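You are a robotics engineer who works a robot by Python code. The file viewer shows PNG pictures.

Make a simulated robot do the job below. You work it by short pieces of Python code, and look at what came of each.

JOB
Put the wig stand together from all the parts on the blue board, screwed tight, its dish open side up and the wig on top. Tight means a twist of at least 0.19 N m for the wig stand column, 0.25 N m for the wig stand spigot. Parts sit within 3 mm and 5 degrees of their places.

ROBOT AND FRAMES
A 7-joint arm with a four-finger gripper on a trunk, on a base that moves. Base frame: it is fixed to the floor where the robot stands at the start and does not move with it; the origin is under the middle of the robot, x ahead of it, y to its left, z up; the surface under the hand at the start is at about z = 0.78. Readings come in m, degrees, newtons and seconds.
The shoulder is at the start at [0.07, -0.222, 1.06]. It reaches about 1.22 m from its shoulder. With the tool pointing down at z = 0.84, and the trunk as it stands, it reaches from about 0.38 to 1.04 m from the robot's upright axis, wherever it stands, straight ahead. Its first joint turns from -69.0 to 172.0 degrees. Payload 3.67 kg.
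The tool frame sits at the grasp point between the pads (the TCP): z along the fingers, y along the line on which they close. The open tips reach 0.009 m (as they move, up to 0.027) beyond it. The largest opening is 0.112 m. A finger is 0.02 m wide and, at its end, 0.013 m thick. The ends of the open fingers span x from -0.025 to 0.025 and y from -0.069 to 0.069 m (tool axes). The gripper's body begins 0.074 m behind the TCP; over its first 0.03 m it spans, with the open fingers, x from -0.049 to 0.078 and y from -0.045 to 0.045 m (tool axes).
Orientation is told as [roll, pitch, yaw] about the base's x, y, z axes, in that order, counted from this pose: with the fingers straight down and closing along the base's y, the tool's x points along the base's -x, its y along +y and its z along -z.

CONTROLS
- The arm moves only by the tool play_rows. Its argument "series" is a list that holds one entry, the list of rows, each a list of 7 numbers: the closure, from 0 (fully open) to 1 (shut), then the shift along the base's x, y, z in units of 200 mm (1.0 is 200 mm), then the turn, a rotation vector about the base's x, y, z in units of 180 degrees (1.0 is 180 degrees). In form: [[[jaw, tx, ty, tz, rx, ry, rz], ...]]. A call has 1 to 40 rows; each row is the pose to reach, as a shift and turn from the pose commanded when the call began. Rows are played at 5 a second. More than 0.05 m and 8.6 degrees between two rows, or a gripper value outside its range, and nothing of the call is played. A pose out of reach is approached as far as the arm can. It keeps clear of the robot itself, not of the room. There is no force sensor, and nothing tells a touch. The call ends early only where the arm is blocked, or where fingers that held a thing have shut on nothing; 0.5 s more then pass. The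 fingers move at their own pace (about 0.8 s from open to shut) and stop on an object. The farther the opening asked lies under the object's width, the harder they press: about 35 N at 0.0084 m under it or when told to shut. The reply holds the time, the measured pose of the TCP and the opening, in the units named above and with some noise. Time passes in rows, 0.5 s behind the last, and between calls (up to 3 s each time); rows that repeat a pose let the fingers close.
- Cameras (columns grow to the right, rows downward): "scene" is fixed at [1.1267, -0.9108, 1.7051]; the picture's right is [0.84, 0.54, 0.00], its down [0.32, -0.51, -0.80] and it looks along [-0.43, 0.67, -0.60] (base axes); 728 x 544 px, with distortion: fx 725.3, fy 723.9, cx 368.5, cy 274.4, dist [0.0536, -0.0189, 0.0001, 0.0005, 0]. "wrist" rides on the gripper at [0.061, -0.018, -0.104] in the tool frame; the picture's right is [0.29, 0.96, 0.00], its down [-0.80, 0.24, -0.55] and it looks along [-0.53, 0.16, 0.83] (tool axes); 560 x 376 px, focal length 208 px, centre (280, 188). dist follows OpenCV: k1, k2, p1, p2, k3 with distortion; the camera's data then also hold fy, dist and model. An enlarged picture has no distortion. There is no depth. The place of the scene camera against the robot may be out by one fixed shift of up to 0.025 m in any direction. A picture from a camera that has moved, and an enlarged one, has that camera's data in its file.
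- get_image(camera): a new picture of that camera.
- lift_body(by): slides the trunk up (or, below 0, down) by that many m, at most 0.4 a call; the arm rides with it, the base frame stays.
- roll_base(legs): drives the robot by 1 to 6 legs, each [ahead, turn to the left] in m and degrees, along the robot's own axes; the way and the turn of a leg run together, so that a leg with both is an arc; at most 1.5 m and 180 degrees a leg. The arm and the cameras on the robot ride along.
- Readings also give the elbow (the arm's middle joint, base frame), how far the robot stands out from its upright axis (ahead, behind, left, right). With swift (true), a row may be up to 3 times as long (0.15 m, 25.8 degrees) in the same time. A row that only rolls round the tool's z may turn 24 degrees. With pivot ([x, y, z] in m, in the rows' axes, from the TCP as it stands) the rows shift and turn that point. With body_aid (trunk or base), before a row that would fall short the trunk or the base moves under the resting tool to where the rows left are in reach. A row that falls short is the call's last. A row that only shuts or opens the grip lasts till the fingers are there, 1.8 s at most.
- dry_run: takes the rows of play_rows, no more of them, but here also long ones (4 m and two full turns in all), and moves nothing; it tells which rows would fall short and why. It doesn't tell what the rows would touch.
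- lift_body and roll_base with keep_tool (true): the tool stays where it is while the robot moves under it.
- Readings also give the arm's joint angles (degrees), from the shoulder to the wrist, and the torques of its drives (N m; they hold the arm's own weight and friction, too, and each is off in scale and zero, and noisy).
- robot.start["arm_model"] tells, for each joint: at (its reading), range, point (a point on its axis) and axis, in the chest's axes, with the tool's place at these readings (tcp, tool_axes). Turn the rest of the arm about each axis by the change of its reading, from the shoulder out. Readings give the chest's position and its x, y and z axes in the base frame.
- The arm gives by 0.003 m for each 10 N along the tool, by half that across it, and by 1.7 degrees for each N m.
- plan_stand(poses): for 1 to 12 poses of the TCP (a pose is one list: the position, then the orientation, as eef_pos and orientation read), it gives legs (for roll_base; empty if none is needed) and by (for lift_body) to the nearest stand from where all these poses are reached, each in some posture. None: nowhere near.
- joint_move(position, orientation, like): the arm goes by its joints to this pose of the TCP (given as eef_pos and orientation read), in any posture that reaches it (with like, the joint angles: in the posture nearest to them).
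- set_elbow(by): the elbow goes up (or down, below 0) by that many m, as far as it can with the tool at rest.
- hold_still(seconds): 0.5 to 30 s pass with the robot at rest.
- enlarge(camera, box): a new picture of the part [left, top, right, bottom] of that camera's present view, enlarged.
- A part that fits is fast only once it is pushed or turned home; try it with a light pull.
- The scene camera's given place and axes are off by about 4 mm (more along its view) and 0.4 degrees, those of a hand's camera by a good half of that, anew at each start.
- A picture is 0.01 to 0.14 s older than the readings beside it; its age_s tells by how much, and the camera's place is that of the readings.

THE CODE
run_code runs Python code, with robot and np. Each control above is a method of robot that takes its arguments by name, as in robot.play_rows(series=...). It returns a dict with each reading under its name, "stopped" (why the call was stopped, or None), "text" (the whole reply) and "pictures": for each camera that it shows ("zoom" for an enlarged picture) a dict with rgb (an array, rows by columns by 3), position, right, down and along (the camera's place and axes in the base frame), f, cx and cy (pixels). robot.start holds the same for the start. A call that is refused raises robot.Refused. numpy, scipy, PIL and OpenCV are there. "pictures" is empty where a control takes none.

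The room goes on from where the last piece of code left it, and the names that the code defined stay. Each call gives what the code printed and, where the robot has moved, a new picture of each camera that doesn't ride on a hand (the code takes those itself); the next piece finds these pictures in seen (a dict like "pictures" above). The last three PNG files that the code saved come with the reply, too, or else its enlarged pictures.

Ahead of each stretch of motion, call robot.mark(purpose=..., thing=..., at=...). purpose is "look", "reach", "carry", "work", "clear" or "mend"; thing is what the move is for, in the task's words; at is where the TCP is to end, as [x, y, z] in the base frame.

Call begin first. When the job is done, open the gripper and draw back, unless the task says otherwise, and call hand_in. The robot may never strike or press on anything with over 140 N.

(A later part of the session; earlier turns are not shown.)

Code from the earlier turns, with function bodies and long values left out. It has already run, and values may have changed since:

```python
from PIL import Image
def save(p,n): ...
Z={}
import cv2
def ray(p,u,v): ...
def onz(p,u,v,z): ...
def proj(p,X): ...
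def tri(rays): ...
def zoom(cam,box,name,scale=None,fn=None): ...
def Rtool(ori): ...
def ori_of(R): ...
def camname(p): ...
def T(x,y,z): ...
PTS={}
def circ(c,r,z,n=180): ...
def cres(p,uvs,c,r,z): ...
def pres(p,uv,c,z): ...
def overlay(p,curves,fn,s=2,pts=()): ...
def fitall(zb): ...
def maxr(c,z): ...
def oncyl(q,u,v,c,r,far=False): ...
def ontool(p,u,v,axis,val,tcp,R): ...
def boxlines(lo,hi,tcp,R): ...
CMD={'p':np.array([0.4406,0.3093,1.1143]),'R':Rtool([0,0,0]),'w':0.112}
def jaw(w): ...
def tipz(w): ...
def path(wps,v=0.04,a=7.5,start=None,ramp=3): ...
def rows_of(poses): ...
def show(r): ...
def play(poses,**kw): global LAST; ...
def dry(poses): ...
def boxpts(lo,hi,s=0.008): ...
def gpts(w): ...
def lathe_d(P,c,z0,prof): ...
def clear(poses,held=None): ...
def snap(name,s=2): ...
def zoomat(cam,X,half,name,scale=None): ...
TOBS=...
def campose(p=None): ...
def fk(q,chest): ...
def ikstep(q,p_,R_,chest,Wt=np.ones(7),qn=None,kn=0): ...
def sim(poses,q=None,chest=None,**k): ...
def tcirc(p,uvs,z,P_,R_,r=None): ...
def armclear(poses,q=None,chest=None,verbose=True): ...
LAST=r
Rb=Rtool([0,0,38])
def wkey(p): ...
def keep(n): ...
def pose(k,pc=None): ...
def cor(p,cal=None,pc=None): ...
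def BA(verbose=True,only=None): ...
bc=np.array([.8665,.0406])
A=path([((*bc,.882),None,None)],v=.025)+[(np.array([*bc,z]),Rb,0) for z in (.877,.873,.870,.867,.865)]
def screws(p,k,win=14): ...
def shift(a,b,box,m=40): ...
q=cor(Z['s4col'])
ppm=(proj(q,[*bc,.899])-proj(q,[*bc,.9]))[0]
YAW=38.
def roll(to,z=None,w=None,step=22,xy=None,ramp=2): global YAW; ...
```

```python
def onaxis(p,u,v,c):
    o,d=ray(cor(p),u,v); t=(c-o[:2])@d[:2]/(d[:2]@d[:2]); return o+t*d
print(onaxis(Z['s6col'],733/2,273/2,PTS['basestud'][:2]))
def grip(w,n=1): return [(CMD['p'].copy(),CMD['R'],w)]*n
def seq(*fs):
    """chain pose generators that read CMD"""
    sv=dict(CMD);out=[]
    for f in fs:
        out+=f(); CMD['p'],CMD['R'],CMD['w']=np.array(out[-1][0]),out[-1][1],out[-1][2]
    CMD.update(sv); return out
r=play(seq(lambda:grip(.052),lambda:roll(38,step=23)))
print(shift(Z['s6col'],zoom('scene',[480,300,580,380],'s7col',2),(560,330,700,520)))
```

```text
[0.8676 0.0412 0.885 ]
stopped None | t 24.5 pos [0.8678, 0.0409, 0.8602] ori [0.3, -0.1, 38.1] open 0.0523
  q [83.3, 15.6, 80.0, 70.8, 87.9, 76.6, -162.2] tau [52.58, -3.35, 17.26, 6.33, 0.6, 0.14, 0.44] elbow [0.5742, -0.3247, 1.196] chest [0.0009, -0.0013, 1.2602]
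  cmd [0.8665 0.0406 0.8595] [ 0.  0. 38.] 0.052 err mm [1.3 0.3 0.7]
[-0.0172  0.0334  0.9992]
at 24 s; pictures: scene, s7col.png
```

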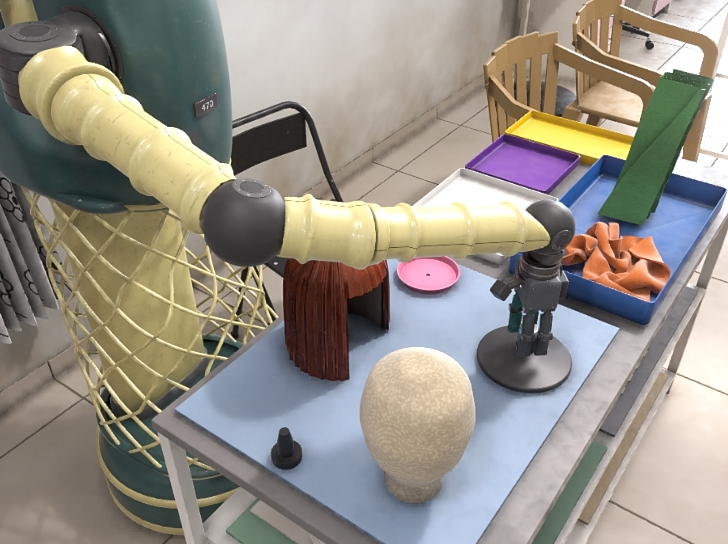

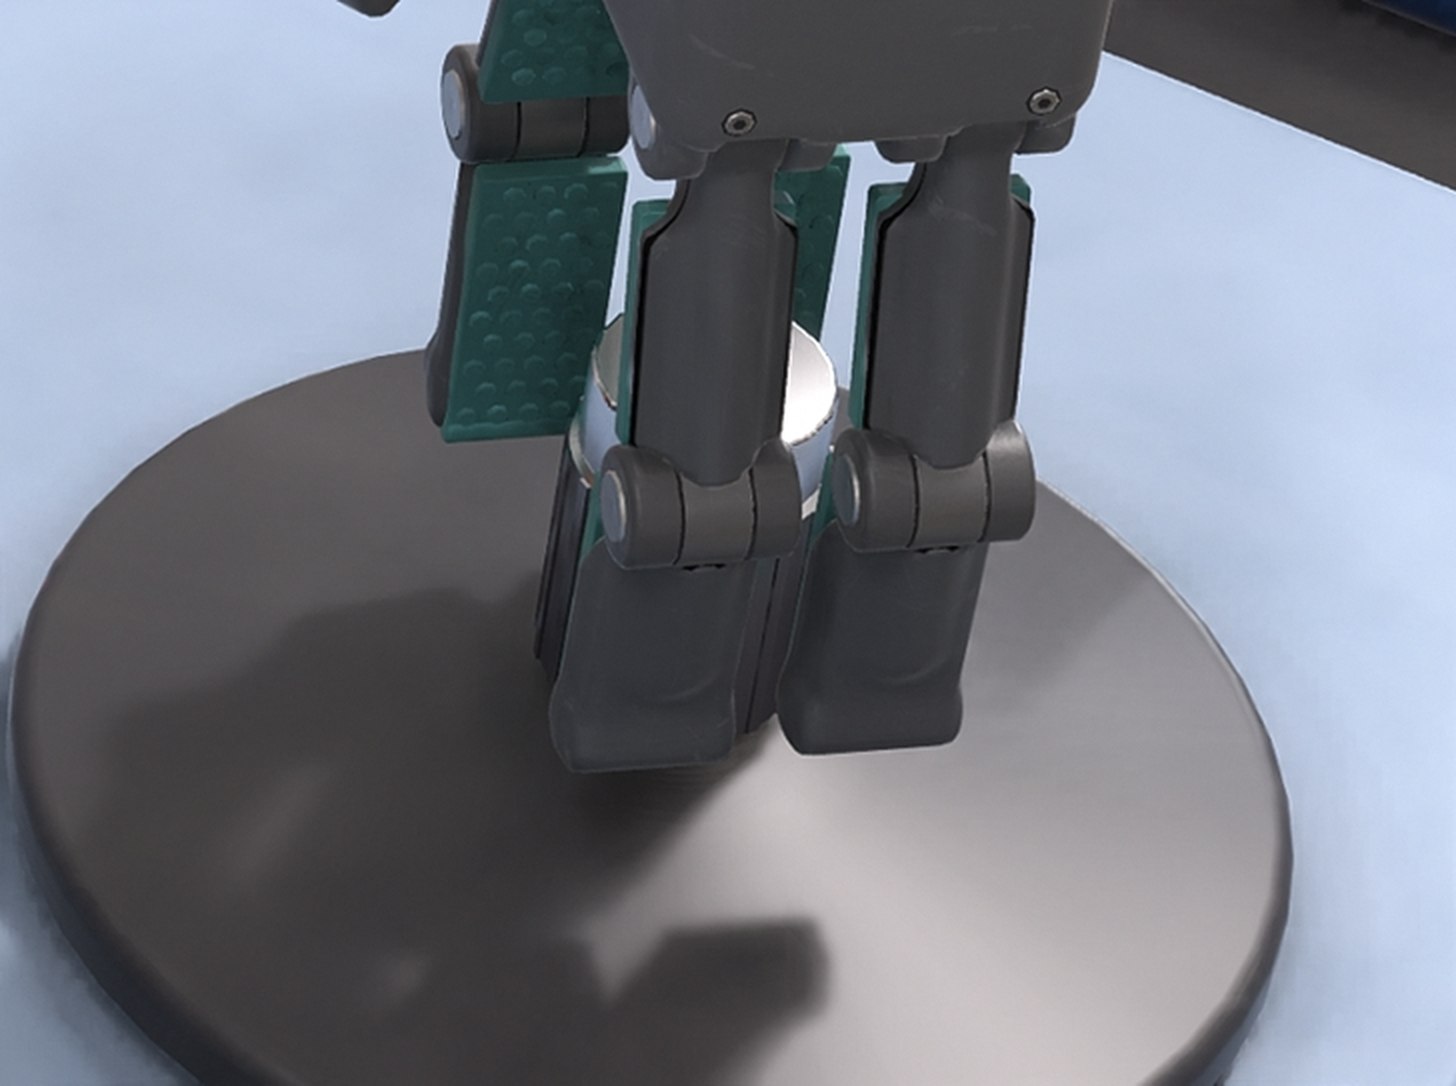

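```python
def press(dz): return [(CMD['p']+[0,0,-dz],CMD['R'],CMD['w'])]
r=play(seq(lambda:grip(0),lambda:roll(-287,z=.856,step=20)))
p=zoom('scene',[480,300,580,380],'s8col',2)
print(shift(Z['s6col'],p,(345,125,385,200)),ppm)
```

```text
stopped None | t 28.9 pos [0.8678, 0.0407, 0.858] ori [-0.1, -0.1, 72.8] open 0.032
  q [78.7, 16.0, 87.7, 70.8, 81.3, 81.1, 162.8] tau [46.36, -0.91, 13.32, 7.83, 0.47, 0.82, 0.42] elbow [0.5716, -0.3307, 1.1602] chest [-0.0004, -0.0019, 1.2594]
  cmd [0.8665 0.0406 0.856 ] [ 0.  0. 73.] 0 err mm [1.3 0.1 2. ]
[-1.2619  4.7899  0.9401] [-0.5187  2.9722]
at 29 s; pictures: scene, s8col.png
```

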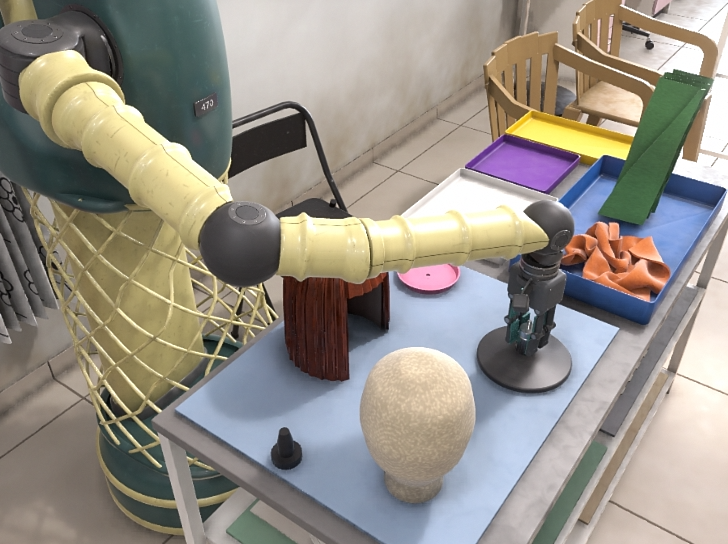

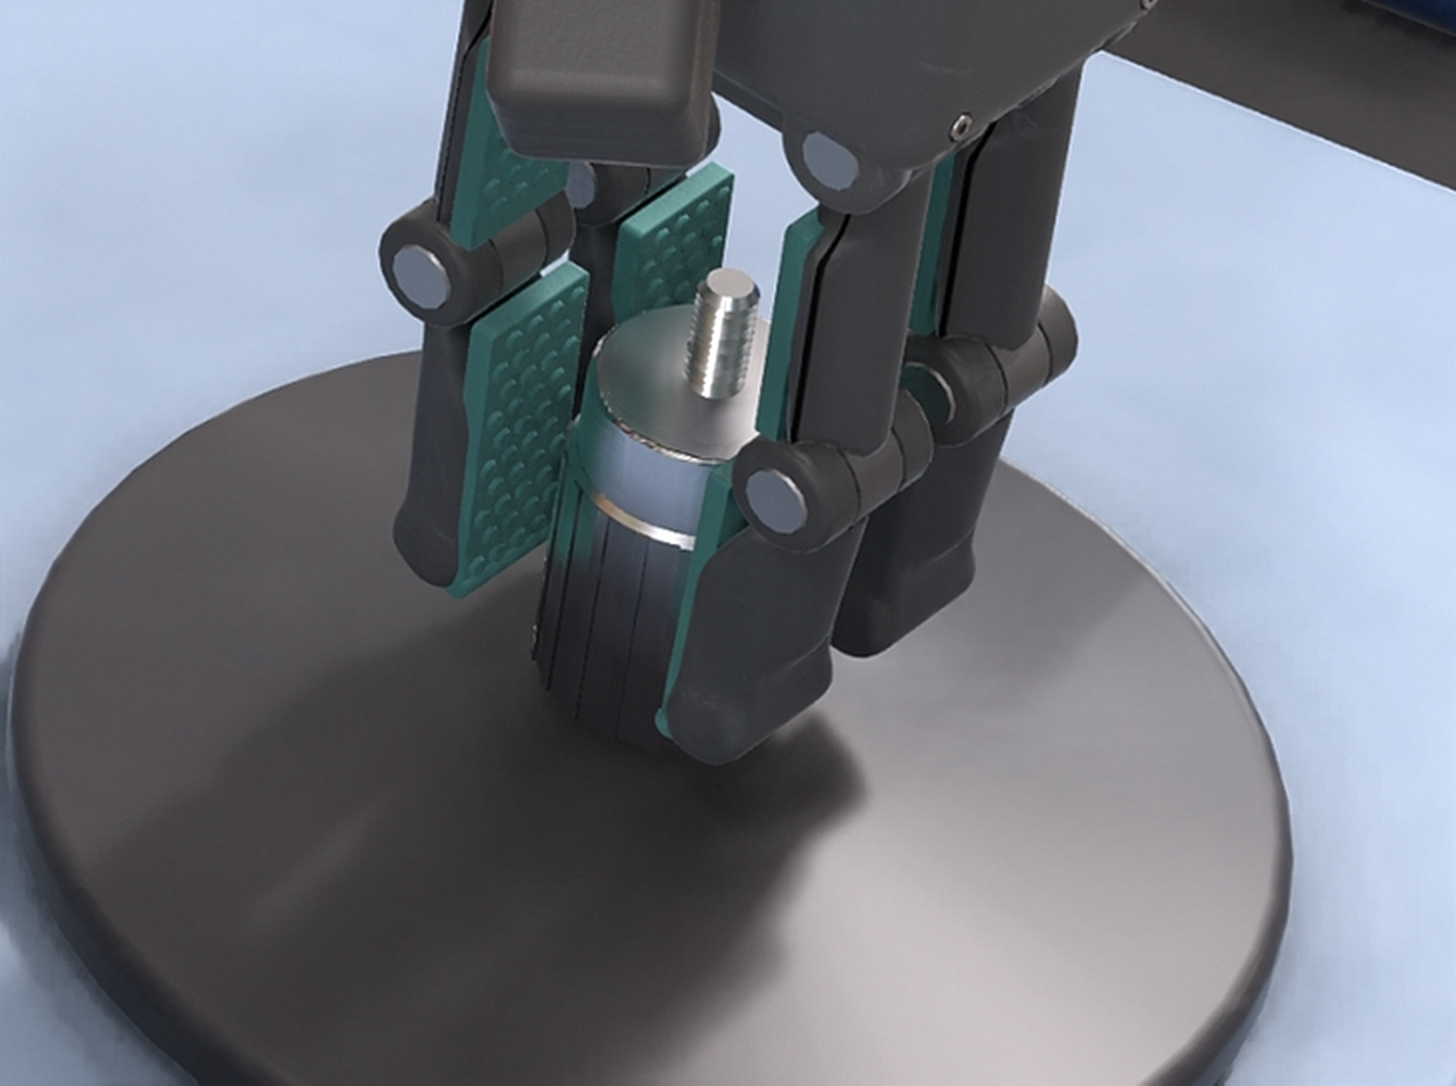

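```python
r=play(seq(lambda:grip(.052),lambda:roll(38,step=23),lambda:grip(0),lambda:roll(-287,z=.8525,step=20)))
p=zoom('scene',[480,300,580,380],'s9col',2)
print(shift(Z['s8col'],p,(345,130,385,205)),ppm)
p=zoom('wrist',[215,110,345,235],'w9col')
```

```text
stopped None | t 37.3 pos [0.8679, 0.0406, 0.8557] ori [0.2, -0.2, 72.9] open 0.032
  q [78.6, 15.9, 87.4, 70.4, 81.7, 81.0, 162.5] tau [45.77, -2.67, 13.99, 7.5, 0.58, 0.76, 0.34] elbow [0.5699, -0.3311, 1.1579] chest [-0.0004, -0.0019, 1.2595]
  cmd [0.8665 0.0406 0.8525] [ 0.  0. 73.] 0 err mm [1.4 0.  3.2]
[-0.5805  4.9889  0.9181] [-0.5187  2.9722]
at 37 s; pictures: scene, s9col.png, w9col.png
```

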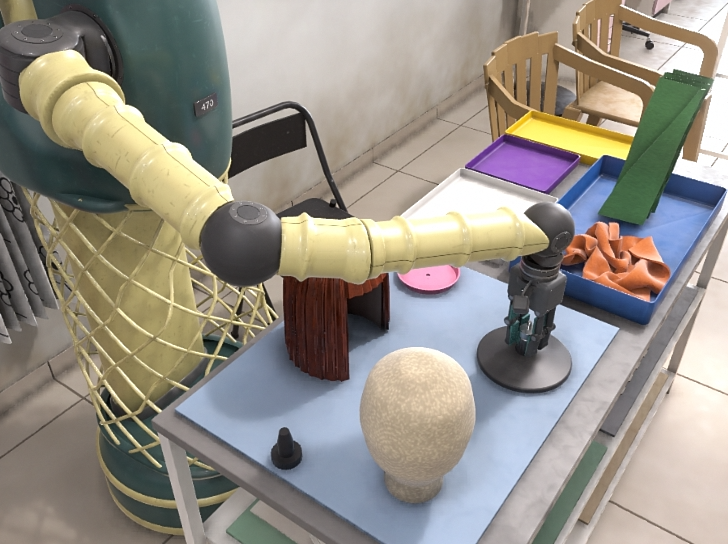

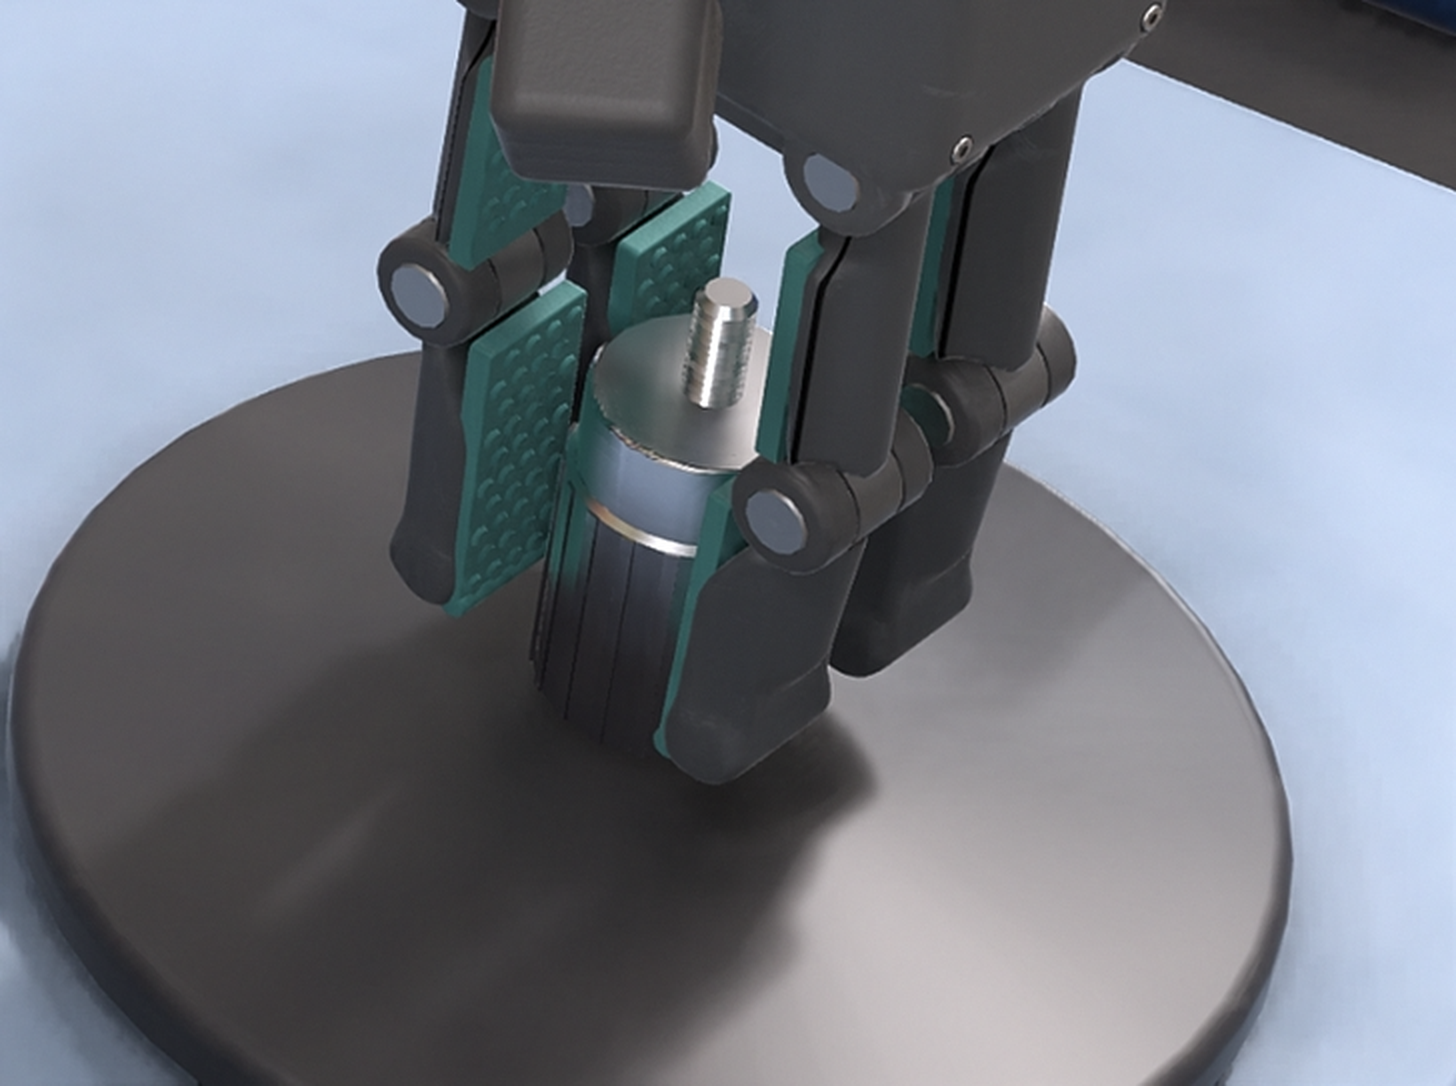

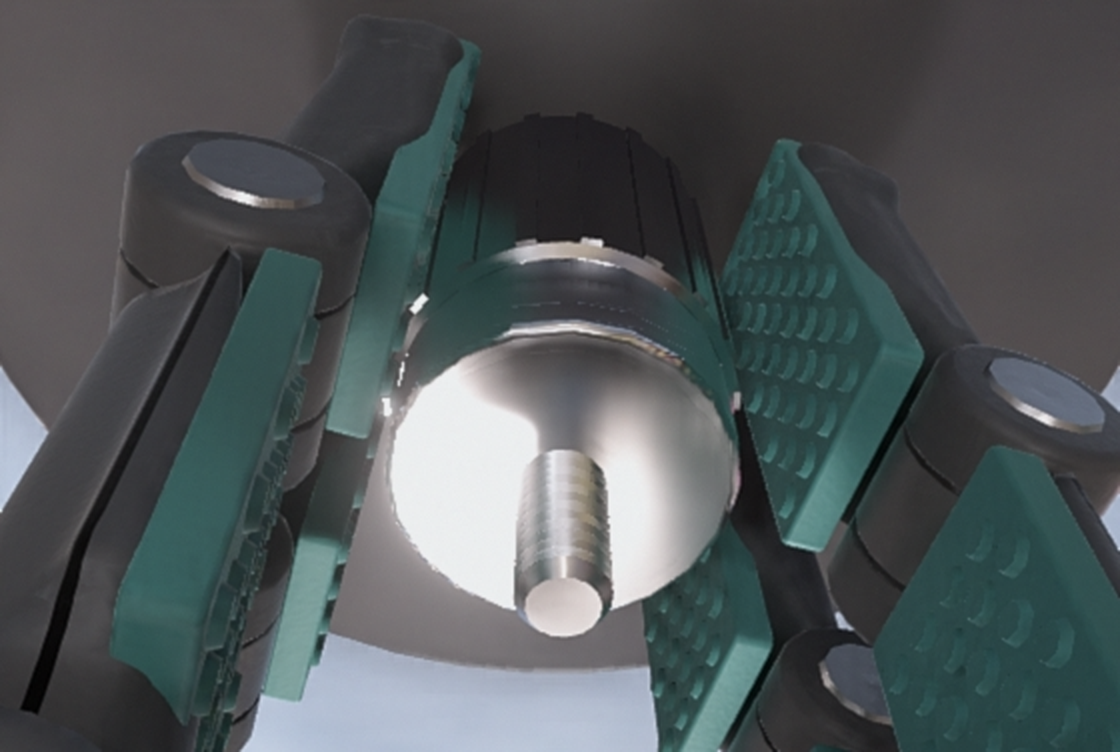

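```python
def lag(): 
    P,R=campose(); a=(ori_of(R)[2]-YAW+180)%360-180; b=(LAST['orientation'][2]-YAW+180)%360-180
    return round(a,2),round(b,2),LAST['joint torques'][6]
r=play(seq(lambda:grip(.052),lambda:roll(38,step=23),lambda:grip(0),lambda:roll(-112,z=.847,step=20)))
print('LAG',YAW,lag()); zoom('wrist',[215,110,345,235],'w10a'); zoom('scene',[480,300,580,380],'s10a',2)
while YAW>-280 and lag()[0]<0.45 and lag()[2]<0.9:
    r=play(roll(max(YAW-44,-287),step=15,ramp=1)); print('LAG',YAW,lag())
p=zoom('wrist',[215,110,345,235],'w10col')
p=zoom('scene',[480,300,580,380],'s10col',2)
```

```text
stopped None | t 43.9 pos [0.8671, 0.0412, 0.8527] ori [0.0, 0.1, -112.2] open 0.0325
  q [81.5, 15.5, 82.0, 70.1, 85.7, 77.5, -12.1] tau [43.05, -0.18, 13.0, 6.29, 0.57, 0.58, 0.54] elbow [0.5745, -0.3237, 1.18] chest [-0.0001, 0.0005, 1.2604]
  cmd [0.8665 0.0406 0.847 ] [   0.    0. -112.] 0 err mm [0.6 0.6 5.7]
LAG -112 (np.float64(-0.19), -0.2, 0.54)
stopped None | t 45.0 pos [0.8673, 0.041, 0.8524] ori [0.0, -0.1, -156.3] open 0.0325
  q [80.9, 15.4, 83.1, 69.9, 84.9, 78.3, 31.9] tau [43.85, -2.88, 11.33, 5.23, 0.1, -0.38, 0.52] elbow [0.5748, -0.3266, 1.1731] chest [-0.0004, 0.0004, 1.26]
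  cmd [0.8665 0.0406 0.847 ] [   0.    0. -156.] 0 err mm [0.8 0.4 5.4]
LAG -156 (np.float64(-0.25), -0.3, 0.52)
stopped None | t 45.9 pos [0.8672, 0.0408, 0.8522] ori [-0.1, 0.0, 159.8] open 0.0325
  q [80.1, 15.6, 84.4, 70.0, 83.8, 79.0, 75.8] tau [42.43, -4.12, 12.41, 7.31, 0.7, -0.3, 0.56] elbow [0.5752, -0.3247, 1.1698] chest [-0.0002, 0.0002, 1.2599]
  cmd [0.8665 0.0406 0.847 ] [  0.   0. 160.] 0 err mm [0.7 0.2 5.2]
LAG -200 (np.float64(-0.29), -0.2, 0.56)
stopped None | t 47.0 pos [0.8674, 0.0404, 0.8525] ori [0.0, -0.1, 115.6] open 0.0325
  q [79.0, 15.7, 86.2, 70.1, 82.3, 80.1, 119.8] tau [46.29, -2.68, 13.54, 5.88, 0.12, 0.04, 0.63] elbow [0.5718, -0.3261, 1.1622] chest [-0.0002, 0.0005, 1.2601]
  cmd [0.8665 0.0406 0.847 ] [  0.   0. 116.] 0 err mm [ 0.9 -0.2  5.5]
LAG -244 (np.float64(-0.32), -0.4, 0.63)
stopped None | t 48.0 pos [0.8671, 0.0404, 0.8523] ori [-0.1, -0.1, 72.5] open 0.0325
  q [78.0, 15.8, 88.0, 70.2, 80.8, 81.1, 162.8] tau [44.73, -2.34, 13.97, 6.84, 0.01, -0.31, 0.34] elbow [0.5703, -0.3257, 1.1535] chest [-0.0002, 0.0005, 1.2601]
  cmd [0.8665 0.0406 0.847 ] [ 0.  0. 73.] 0 err mm [ 0.6 -0.2  5.3]
LAG -287 (np.float64(-0.38), -0.5, 0.34)
at 48 s; pictures: scene, s10a.png, w10col.png, s10col.png
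```

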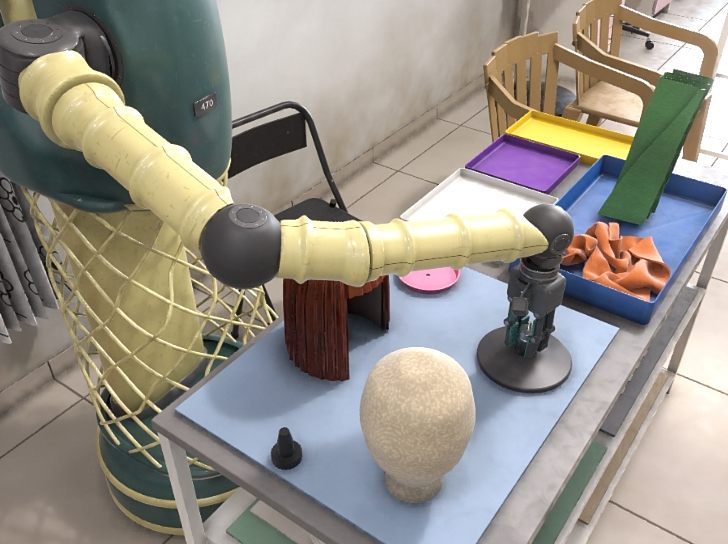

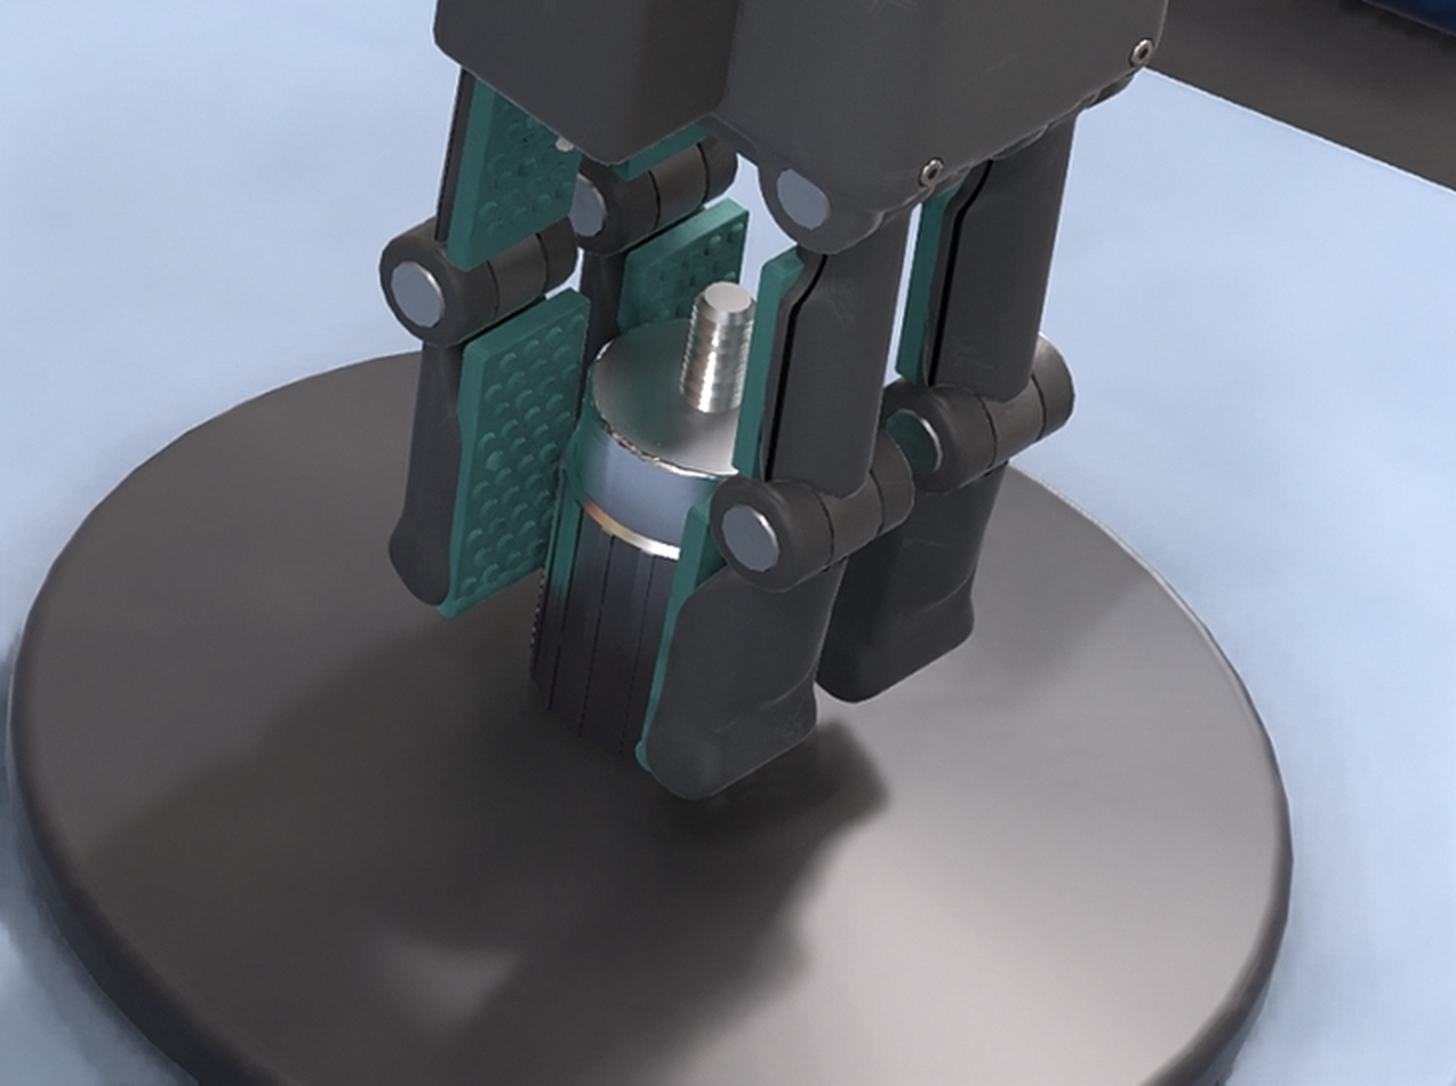

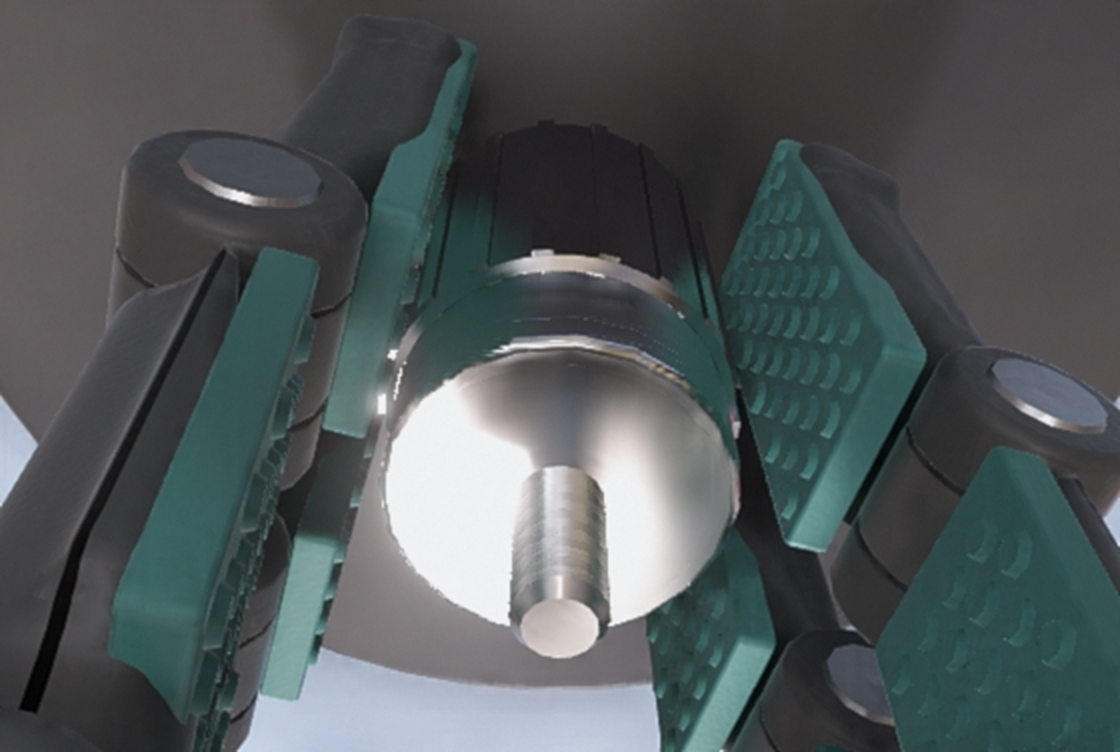

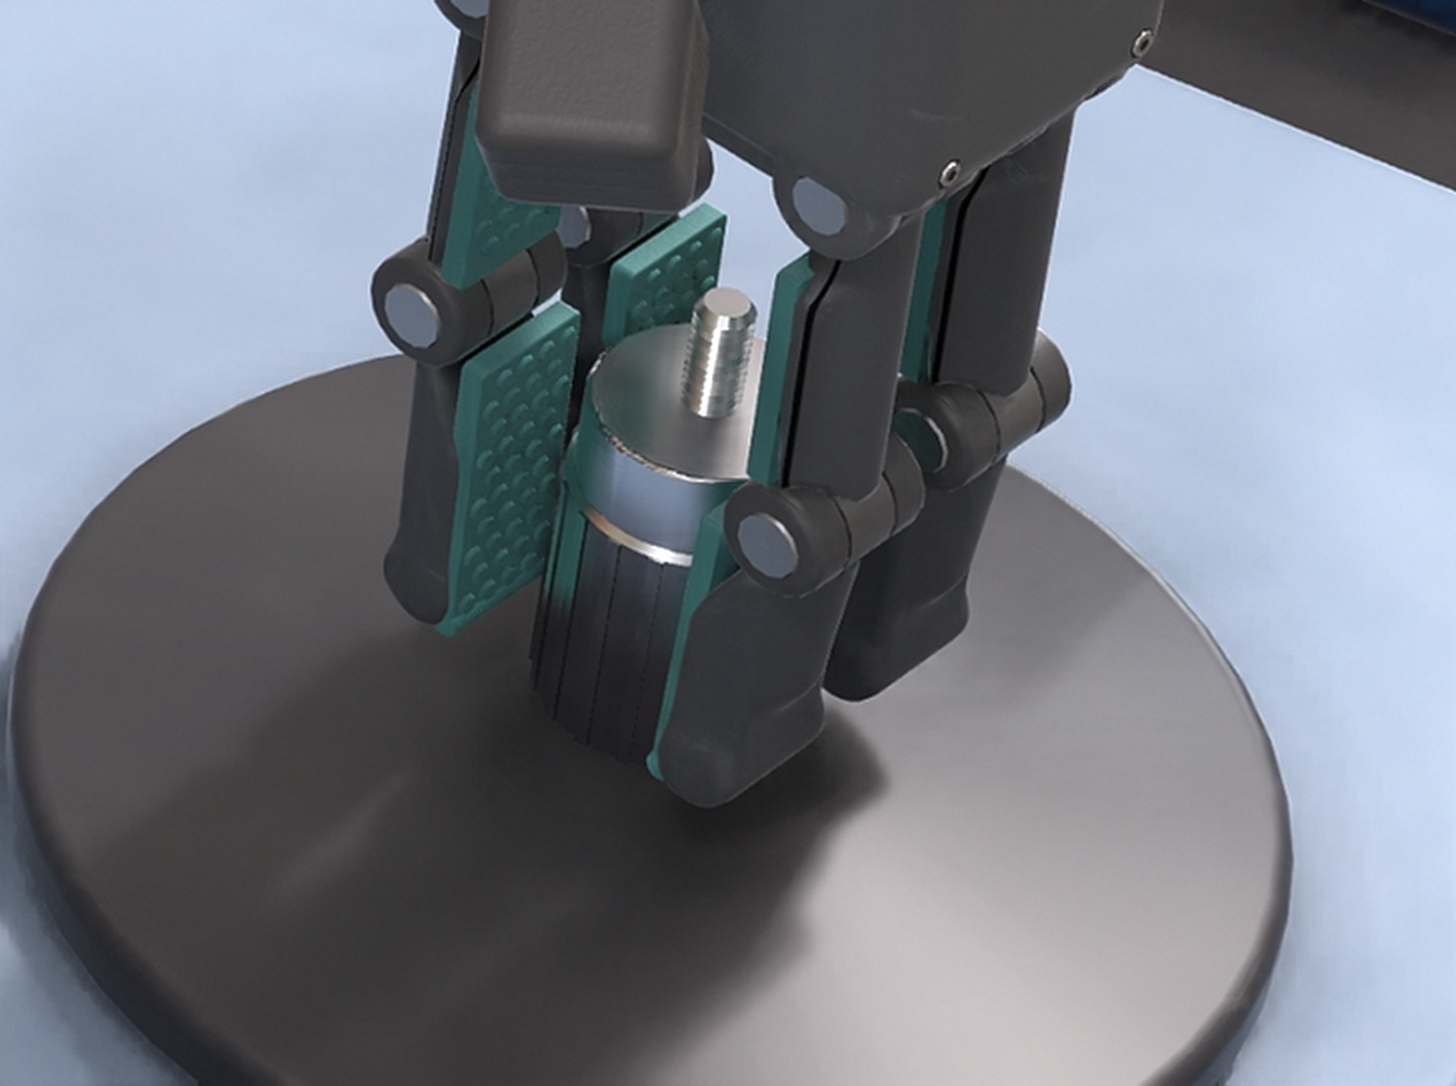

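```python
print(shift(Z['s9col'],Z['s10col'],(345,135,385,208)))
r=play(seq(lambda:grip(.052),lambda:roll(38,z=.8515,step=23),lambda:grip(0),lambda:roll(-42,z=.846,step=16)))
print('LAG',YAW,lag()); zoom('wrist',[215,110,345,235],'w11a'); zoom('scene',[480,300,580,380],'s11a',2)
print(shift(Z['s10col'],Z['s11a'],(345,140,385,212)))
while YAW>-200 and lag()[0]<0.35 and lag()[2]<0.85:
    r=play(roll(max(YAW-30,-287),step=15,ramp=1)); print('LAG',YAW,lag(),shift(Z['s10col'],zoom('scene',[480,300,580,380],'s11col',2),(345,140,385,212)))
p=zoom('wrist',[215,110,345,235],'w11col')
p=zoom('scene',[480,300,580,380],'s11col',2)
```

```text
[-1.1868  4.7968  0.882 ]
stopped None | t 54.2 pos [0.8672, 0.0408, 0.8523] ori [0.3, 0.0, -42.0] open 0.0325
  q [82.0, 15.4, 81.1, 70.2, 86.4, 76.9, -82.1] tau [43.29, -3.77, 12.53, 5.72, 0.05, -0.28, 0.56] elbow [0.5753, -0.3229, 1.1832] chest [-0.0004, 0.0004, 1.2599]
  cmd [0.8665 0.0406 0.846 ] [  0.   0. -42.] 0 err mm [0.7 0.2 6.3]
LAG -42 (np.float64(-0.16), 0.0, 0.56)
[-16.0911  -2.3227   0.6512]
stopped None | t 54.9 pos [0.8672, 0.0409, 0.8522] ori [0.1, 0.0, -71.8] open 0.0325
  q [82.0, 15.4, 81.0, 70.2, 86.3, 76.8, -52.3] tau [43.37, -4.14, 13.04, 4.79, 0.37, -0.28, 0.44] elbow [0.5753, -0.3229, 1.1832] chest [-0.0004, 0.0003, 1.2599]
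  cmd [0.8665 0.0406 0.846 ] [  0.   0. -72.] 0 err mm [0.7 0.3 6.2]
LAG -72 (np.float64(0.26), 0.2, 0.44) [0.1985 1.9412 0.567 ]
stopped None | t 55.7 pos [0.8684, 0.0411, 0.8518] ori [0.3, 0.1, -101.6] open 0.0325
  q [81.3, 15.5, 82.1, 70.2, 85.3, 77.5, -22.5] tau [44.66, -3.67, 13.05, 5.49, 0.3, -0.52, -0.08] elbow [0.5744, -0.3238, 1.1766] chest [-0.0003, 0.0003, 1.2603]
  cmd [0.8665 0.0406 0.846 ] [   0.    0. -102.] 0 err mm [1.9 0.5 5.8]
LAG -102 (np.float64(0.38), 0.4, -0.08) [0.1438 2.1952 0.5822]
at 56 s; pictures: scene, s11a.png, w11col.png, s11col.png
```

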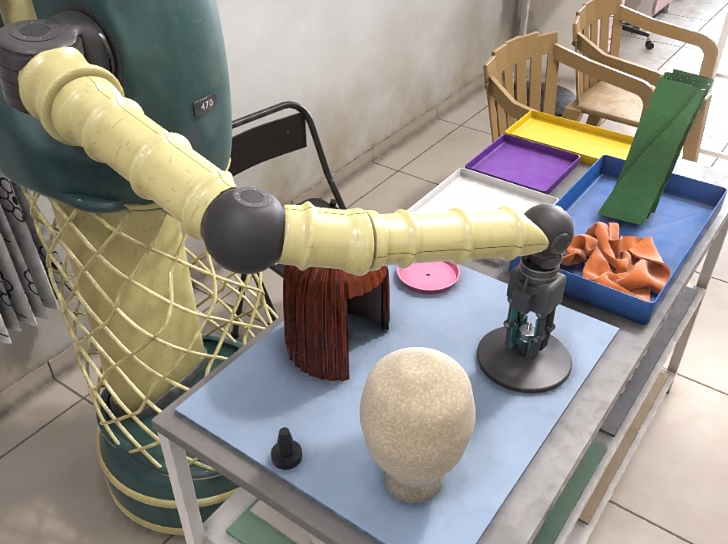

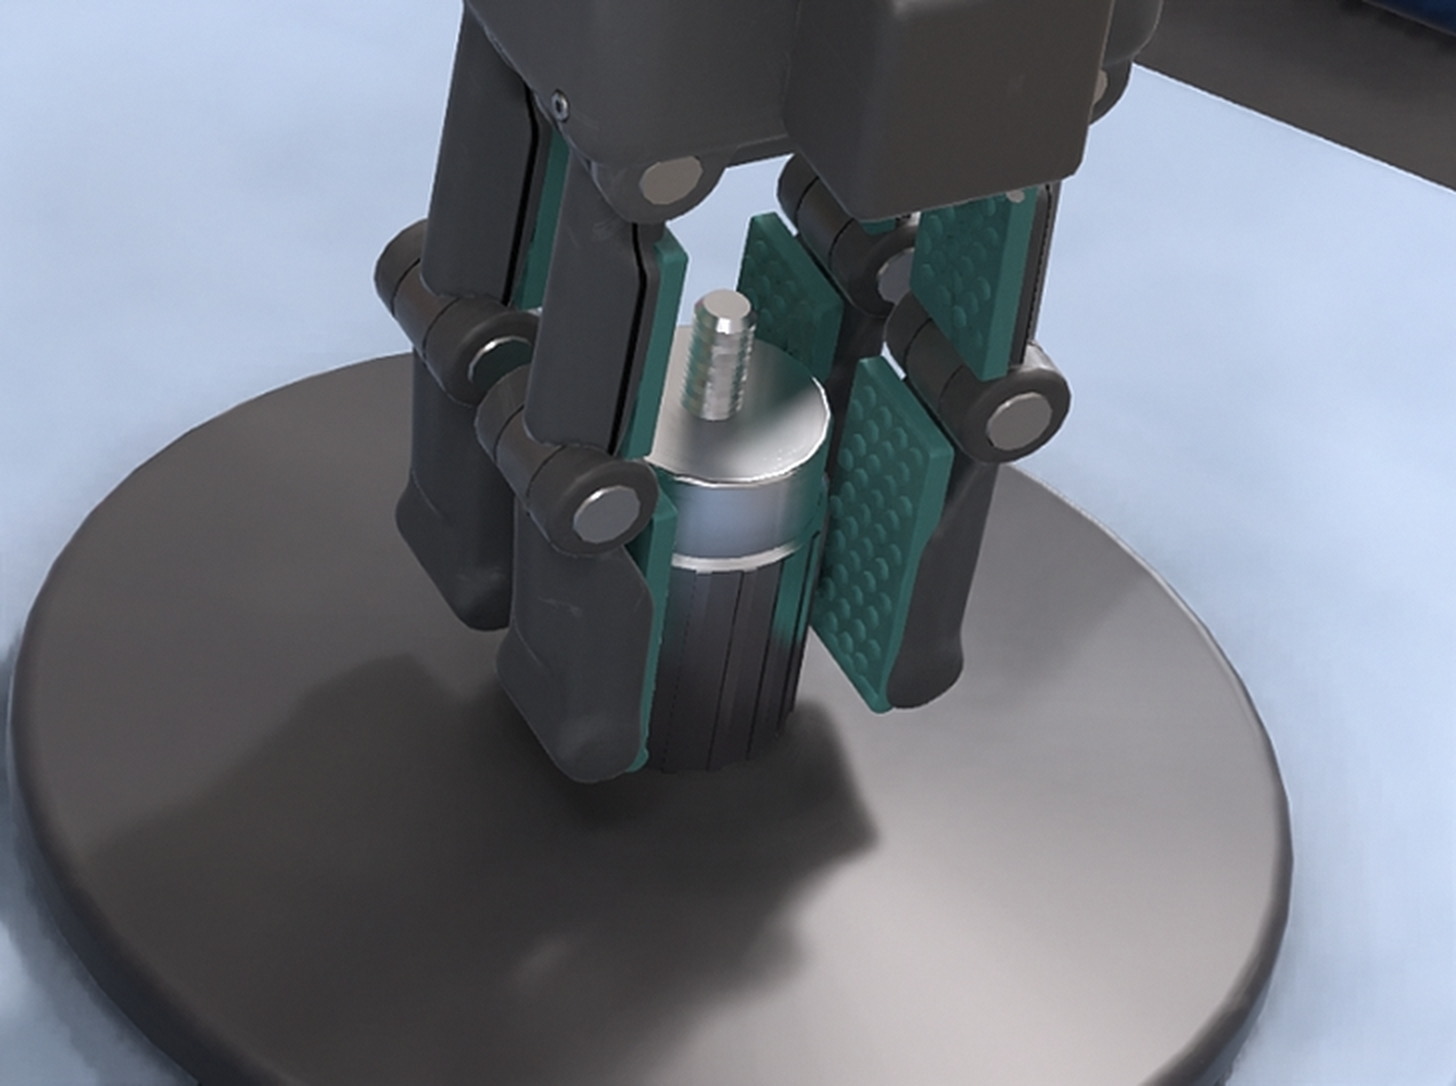

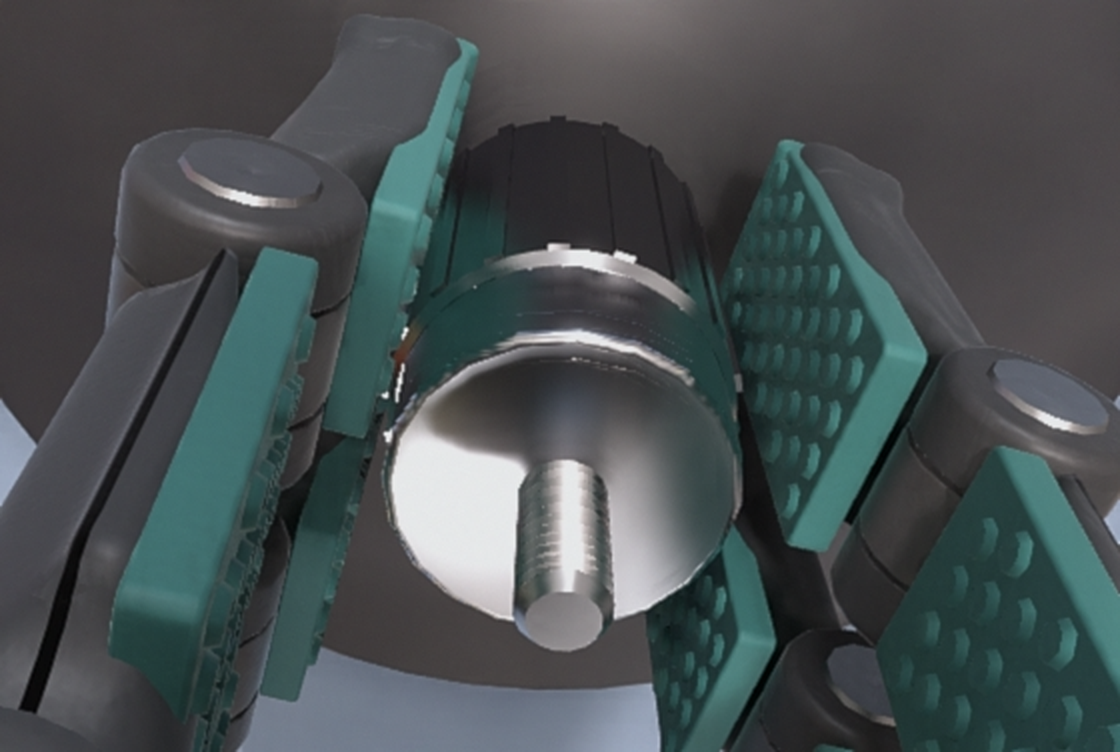

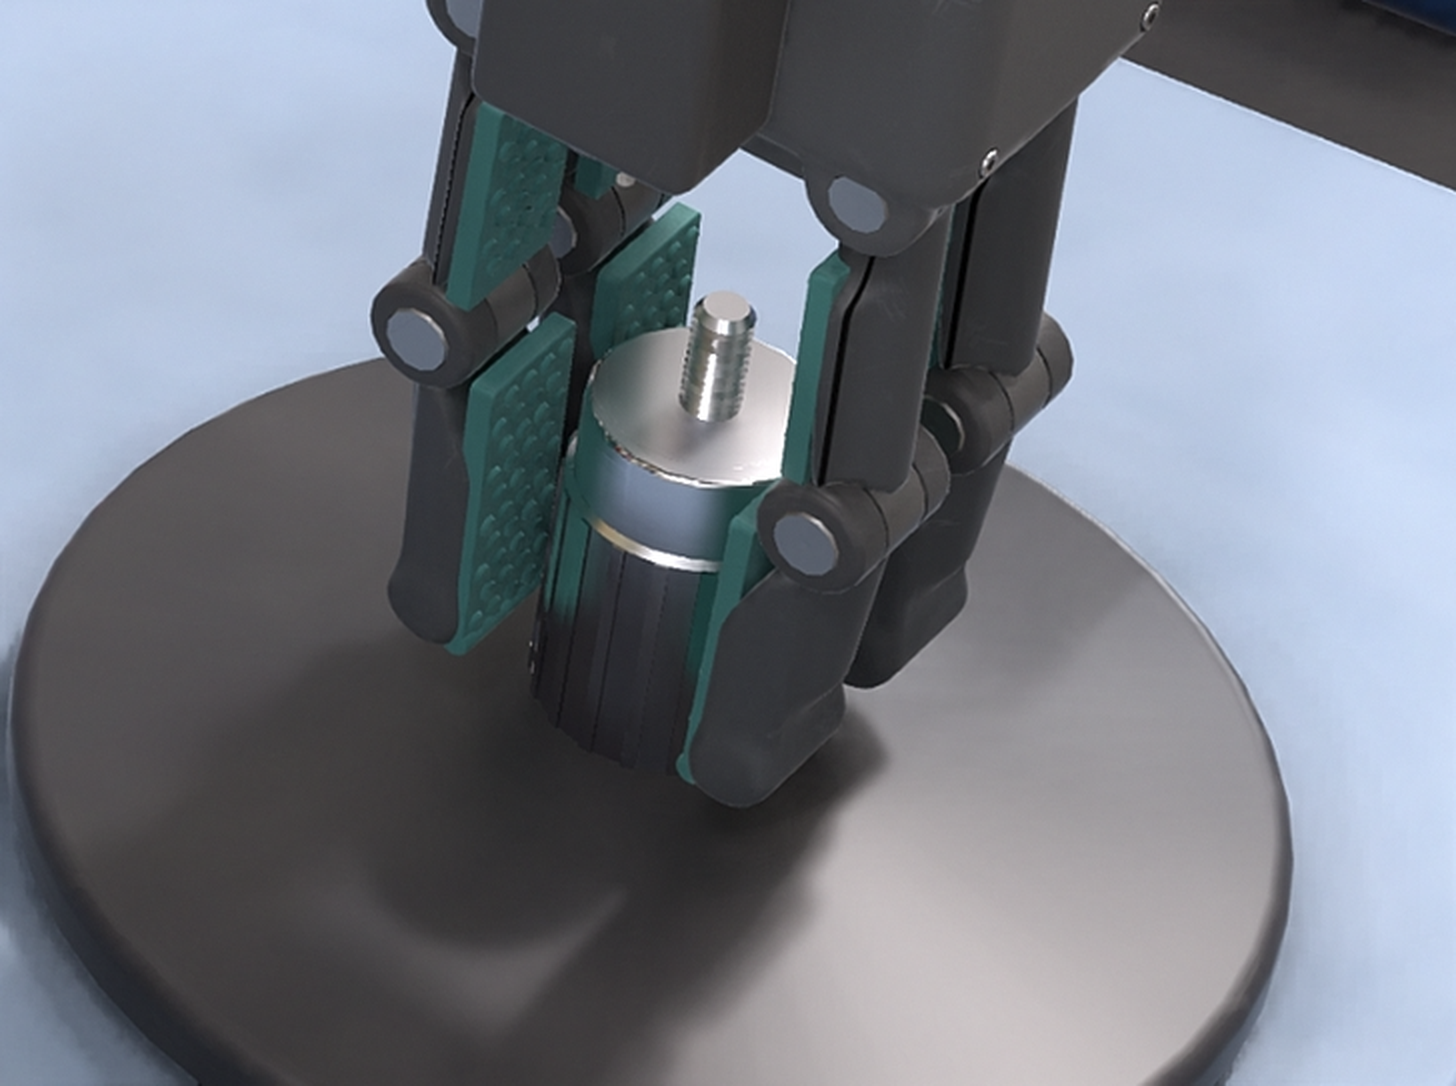

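```python
def side(ps,box,fn,s=3):
    x0,y0,x1,y1=box; im=Image.fromarray(np.hstack([p['rgb'][y0:y1,x0:x1] for p in ps])); im.resize((im.width*s,im.height*s),Image.LANCZOS).save(fn)
side([Z['w11a'],Z['w11col']],(170,40,390,340),'a.png')
def polar(p,c,zf,r0,r1,n=720):
    rs=np.linspace(r0,r1,80); q=cor(p); g=cv2.cvtColor(p['rgb'],cv2.COLOR_RGB2GRAY).astype(np.float32)
    uv=np.array([proj(q,circ(c,r,zf(r),n)) for r in rs]).astype(np.float32)
    return cv2.remap(g,uv[...,0],uv[...,1],cv2.INTER_LINEAR)
def hp(p,k=14):
    g=np.log(cv2.cvtColor(p['rgb'],cv2.COLOR_RGB2GRAY).astype(np.float32)+5); d=cv2.GaussianBlur(g,(0,0),1.2)-cv2.GaussianBlur(g,(0,0),8)
    return np.clip(128+d*100*k*2,0,255).astype(np.uint8)[150:,:660]
Image.fromarray(np.vstack([np.hstack([hp(Z['s10a']),hp(Z['s10col'])]),np.hstack([hp(Z['s11a']),hp(Z['s11col'])])])).save('b.png')
print(onaxis(Z['s11col'],726/2,305/2,PTS['basestud'][:2]))
```

```text
[0.8674 0.0411 0.8795]
at 56 s; pictures: a.png, b.png
```

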